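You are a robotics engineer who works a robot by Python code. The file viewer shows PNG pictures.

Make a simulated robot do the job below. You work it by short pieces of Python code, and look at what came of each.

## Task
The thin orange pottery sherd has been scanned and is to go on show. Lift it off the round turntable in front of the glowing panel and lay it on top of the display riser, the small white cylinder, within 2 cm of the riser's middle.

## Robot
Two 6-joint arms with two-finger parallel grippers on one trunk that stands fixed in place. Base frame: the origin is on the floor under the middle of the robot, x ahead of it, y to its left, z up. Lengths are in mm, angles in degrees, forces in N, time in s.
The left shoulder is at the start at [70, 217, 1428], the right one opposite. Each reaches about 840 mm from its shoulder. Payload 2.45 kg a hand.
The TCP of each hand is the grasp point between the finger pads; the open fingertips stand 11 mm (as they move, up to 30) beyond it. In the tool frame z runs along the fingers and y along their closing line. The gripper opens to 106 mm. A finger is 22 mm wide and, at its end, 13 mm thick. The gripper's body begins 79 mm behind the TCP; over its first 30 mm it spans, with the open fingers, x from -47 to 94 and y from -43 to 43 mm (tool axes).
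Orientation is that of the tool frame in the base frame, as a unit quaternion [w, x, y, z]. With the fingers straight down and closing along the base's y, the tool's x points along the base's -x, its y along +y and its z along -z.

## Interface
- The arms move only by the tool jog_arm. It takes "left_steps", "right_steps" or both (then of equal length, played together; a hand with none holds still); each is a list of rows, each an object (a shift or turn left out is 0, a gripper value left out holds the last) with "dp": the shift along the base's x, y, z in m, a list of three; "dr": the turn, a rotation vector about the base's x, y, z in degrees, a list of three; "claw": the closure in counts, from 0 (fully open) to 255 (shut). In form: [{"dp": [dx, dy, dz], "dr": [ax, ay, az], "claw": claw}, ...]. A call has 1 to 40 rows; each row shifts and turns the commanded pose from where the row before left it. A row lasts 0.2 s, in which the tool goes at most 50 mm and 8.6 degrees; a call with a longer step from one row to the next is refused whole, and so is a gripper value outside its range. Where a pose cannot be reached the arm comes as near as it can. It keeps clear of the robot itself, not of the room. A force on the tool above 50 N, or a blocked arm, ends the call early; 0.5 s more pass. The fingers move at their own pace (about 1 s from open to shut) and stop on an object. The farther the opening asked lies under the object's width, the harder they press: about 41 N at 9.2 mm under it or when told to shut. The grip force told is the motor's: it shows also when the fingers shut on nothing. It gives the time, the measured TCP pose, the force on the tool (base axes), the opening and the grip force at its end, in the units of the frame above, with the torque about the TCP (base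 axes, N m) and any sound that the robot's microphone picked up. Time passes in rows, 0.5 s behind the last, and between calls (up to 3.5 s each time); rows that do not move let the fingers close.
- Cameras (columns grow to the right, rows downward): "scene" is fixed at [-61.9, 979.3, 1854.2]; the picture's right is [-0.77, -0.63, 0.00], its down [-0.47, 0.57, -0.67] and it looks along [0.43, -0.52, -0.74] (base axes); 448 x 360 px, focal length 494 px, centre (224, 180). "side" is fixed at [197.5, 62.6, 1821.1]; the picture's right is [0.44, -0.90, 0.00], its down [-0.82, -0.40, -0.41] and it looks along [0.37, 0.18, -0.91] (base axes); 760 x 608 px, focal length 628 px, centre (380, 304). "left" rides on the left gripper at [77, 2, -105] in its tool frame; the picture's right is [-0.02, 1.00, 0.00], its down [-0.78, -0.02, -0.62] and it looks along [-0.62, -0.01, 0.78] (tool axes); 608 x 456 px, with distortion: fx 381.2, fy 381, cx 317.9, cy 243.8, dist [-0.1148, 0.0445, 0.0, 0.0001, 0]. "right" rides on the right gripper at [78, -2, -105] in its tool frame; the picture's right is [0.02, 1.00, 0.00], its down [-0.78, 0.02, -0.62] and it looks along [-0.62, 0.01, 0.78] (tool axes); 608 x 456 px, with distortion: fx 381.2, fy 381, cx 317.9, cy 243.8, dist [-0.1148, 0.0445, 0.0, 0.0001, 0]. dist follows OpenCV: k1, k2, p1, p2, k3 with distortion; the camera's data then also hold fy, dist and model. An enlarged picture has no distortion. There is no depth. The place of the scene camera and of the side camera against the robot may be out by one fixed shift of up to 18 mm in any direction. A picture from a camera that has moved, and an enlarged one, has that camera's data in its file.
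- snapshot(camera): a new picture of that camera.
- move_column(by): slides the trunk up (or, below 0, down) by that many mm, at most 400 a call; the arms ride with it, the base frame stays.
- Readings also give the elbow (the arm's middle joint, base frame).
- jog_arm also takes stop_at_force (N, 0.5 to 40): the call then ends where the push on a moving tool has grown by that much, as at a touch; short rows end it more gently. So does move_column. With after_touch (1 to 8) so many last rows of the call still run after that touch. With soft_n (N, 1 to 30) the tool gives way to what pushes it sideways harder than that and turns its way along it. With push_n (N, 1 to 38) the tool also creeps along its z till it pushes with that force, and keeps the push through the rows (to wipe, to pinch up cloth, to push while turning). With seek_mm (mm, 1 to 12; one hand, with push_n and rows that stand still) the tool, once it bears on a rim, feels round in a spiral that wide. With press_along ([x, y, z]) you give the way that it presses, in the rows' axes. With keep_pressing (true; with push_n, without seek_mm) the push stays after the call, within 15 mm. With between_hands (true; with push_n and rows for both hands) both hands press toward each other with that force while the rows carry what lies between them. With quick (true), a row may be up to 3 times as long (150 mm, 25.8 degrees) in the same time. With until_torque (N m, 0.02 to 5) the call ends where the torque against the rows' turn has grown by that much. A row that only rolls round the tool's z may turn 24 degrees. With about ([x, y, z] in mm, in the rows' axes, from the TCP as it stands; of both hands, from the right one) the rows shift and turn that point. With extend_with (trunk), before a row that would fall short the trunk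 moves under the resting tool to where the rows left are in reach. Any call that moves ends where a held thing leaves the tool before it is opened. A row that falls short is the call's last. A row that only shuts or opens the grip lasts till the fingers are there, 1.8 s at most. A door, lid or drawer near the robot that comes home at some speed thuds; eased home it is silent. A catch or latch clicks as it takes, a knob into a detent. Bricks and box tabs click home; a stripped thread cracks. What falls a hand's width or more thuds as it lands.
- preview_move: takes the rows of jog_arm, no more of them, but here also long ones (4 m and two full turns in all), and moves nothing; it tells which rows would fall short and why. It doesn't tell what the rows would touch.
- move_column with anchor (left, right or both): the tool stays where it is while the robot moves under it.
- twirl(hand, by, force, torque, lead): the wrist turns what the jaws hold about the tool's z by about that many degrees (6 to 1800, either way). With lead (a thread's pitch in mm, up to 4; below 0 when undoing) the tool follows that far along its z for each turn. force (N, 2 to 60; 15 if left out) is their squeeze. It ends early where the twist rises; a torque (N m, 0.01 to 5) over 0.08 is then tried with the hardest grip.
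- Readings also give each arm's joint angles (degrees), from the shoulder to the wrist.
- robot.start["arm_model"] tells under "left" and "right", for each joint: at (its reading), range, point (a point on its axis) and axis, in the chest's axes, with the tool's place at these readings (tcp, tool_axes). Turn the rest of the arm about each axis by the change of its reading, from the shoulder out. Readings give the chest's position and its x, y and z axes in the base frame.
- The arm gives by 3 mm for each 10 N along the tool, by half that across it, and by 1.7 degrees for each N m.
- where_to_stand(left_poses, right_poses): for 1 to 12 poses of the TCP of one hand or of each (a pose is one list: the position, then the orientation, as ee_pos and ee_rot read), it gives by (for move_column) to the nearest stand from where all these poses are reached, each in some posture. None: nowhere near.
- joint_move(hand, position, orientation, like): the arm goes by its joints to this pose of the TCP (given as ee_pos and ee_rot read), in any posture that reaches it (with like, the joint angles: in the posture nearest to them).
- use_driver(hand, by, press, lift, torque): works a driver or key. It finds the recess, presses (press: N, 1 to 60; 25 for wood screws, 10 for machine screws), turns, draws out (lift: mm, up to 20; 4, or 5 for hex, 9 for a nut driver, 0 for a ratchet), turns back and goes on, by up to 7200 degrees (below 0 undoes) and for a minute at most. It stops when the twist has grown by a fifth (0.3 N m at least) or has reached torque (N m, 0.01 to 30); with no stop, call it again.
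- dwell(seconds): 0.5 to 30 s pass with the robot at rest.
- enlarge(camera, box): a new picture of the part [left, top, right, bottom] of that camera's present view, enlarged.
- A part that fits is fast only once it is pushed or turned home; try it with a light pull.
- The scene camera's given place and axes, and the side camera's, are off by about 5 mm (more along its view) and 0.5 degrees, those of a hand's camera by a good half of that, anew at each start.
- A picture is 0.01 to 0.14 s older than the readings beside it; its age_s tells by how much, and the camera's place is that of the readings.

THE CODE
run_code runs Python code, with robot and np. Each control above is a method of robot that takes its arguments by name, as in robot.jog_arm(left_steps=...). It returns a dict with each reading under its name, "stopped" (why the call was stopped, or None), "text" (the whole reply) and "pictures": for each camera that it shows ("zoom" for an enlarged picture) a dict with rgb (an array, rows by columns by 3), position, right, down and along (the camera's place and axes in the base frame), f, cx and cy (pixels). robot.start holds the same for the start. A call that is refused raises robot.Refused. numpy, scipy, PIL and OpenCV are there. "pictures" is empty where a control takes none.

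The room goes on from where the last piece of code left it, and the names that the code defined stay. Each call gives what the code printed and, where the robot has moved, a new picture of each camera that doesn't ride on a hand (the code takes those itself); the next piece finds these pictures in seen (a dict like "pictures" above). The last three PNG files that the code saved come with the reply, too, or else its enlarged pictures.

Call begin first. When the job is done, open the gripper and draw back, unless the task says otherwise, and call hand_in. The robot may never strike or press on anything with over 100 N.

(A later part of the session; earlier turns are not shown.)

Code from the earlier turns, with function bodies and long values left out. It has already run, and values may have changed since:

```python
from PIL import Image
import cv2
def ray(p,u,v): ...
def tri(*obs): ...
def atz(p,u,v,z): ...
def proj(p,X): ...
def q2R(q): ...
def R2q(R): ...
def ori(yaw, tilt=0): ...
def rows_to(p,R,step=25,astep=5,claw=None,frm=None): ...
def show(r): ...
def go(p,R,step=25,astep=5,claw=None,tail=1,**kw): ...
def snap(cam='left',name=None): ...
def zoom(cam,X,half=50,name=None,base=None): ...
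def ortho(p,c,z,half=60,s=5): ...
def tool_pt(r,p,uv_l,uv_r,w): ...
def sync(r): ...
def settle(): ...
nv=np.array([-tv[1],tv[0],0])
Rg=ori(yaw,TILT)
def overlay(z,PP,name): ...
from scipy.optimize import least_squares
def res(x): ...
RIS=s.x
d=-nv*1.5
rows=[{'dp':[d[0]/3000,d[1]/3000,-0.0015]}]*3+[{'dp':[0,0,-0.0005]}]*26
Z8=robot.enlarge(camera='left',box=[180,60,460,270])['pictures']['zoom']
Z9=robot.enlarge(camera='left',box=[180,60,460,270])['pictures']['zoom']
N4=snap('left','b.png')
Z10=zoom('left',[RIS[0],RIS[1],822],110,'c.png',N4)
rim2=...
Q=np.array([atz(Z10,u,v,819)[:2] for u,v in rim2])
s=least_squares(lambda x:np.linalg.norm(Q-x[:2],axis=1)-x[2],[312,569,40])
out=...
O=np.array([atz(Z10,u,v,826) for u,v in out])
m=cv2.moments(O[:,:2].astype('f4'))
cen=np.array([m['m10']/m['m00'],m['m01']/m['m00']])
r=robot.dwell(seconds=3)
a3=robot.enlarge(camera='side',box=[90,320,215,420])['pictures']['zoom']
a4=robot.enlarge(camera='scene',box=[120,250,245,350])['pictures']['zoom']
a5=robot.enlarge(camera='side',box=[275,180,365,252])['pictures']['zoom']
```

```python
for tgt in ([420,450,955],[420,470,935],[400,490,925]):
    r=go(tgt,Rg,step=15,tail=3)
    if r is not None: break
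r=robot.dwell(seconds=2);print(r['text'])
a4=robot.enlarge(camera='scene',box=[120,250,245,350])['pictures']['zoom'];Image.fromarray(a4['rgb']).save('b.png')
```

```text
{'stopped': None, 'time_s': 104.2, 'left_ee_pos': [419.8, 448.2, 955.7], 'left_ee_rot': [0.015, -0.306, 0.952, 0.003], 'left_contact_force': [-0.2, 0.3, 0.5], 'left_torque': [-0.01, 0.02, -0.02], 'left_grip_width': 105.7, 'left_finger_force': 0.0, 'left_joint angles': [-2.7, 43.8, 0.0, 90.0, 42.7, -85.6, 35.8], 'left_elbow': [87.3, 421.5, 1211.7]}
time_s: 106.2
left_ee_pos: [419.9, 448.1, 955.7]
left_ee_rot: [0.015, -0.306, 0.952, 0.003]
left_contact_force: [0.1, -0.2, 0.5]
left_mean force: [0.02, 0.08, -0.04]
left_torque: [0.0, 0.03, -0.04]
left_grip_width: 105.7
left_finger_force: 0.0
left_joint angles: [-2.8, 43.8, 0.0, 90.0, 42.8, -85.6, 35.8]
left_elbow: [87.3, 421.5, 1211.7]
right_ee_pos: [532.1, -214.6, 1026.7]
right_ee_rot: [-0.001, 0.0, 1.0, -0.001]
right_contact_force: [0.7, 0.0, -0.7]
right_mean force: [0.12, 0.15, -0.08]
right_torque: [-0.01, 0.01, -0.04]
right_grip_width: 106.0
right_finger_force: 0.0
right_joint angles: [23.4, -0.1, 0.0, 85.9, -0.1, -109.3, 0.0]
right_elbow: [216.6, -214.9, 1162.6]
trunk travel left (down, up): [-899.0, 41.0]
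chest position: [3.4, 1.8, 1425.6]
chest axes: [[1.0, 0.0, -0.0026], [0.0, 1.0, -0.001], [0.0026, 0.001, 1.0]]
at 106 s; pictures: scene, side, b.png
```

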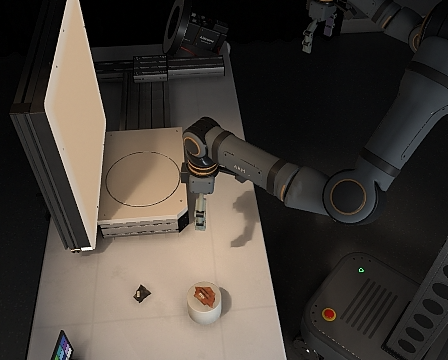

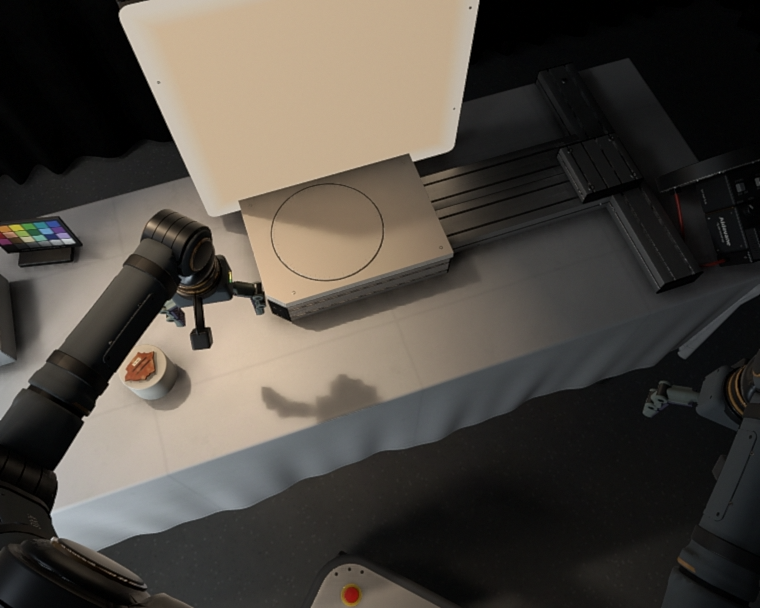

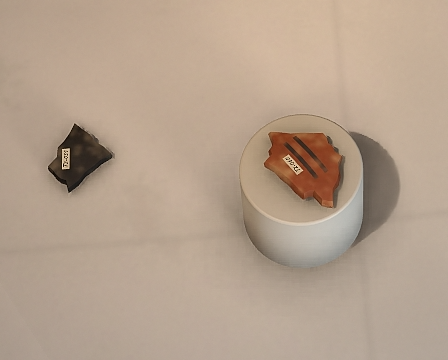

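Request:
hand_in()

```text
Handed in.
```

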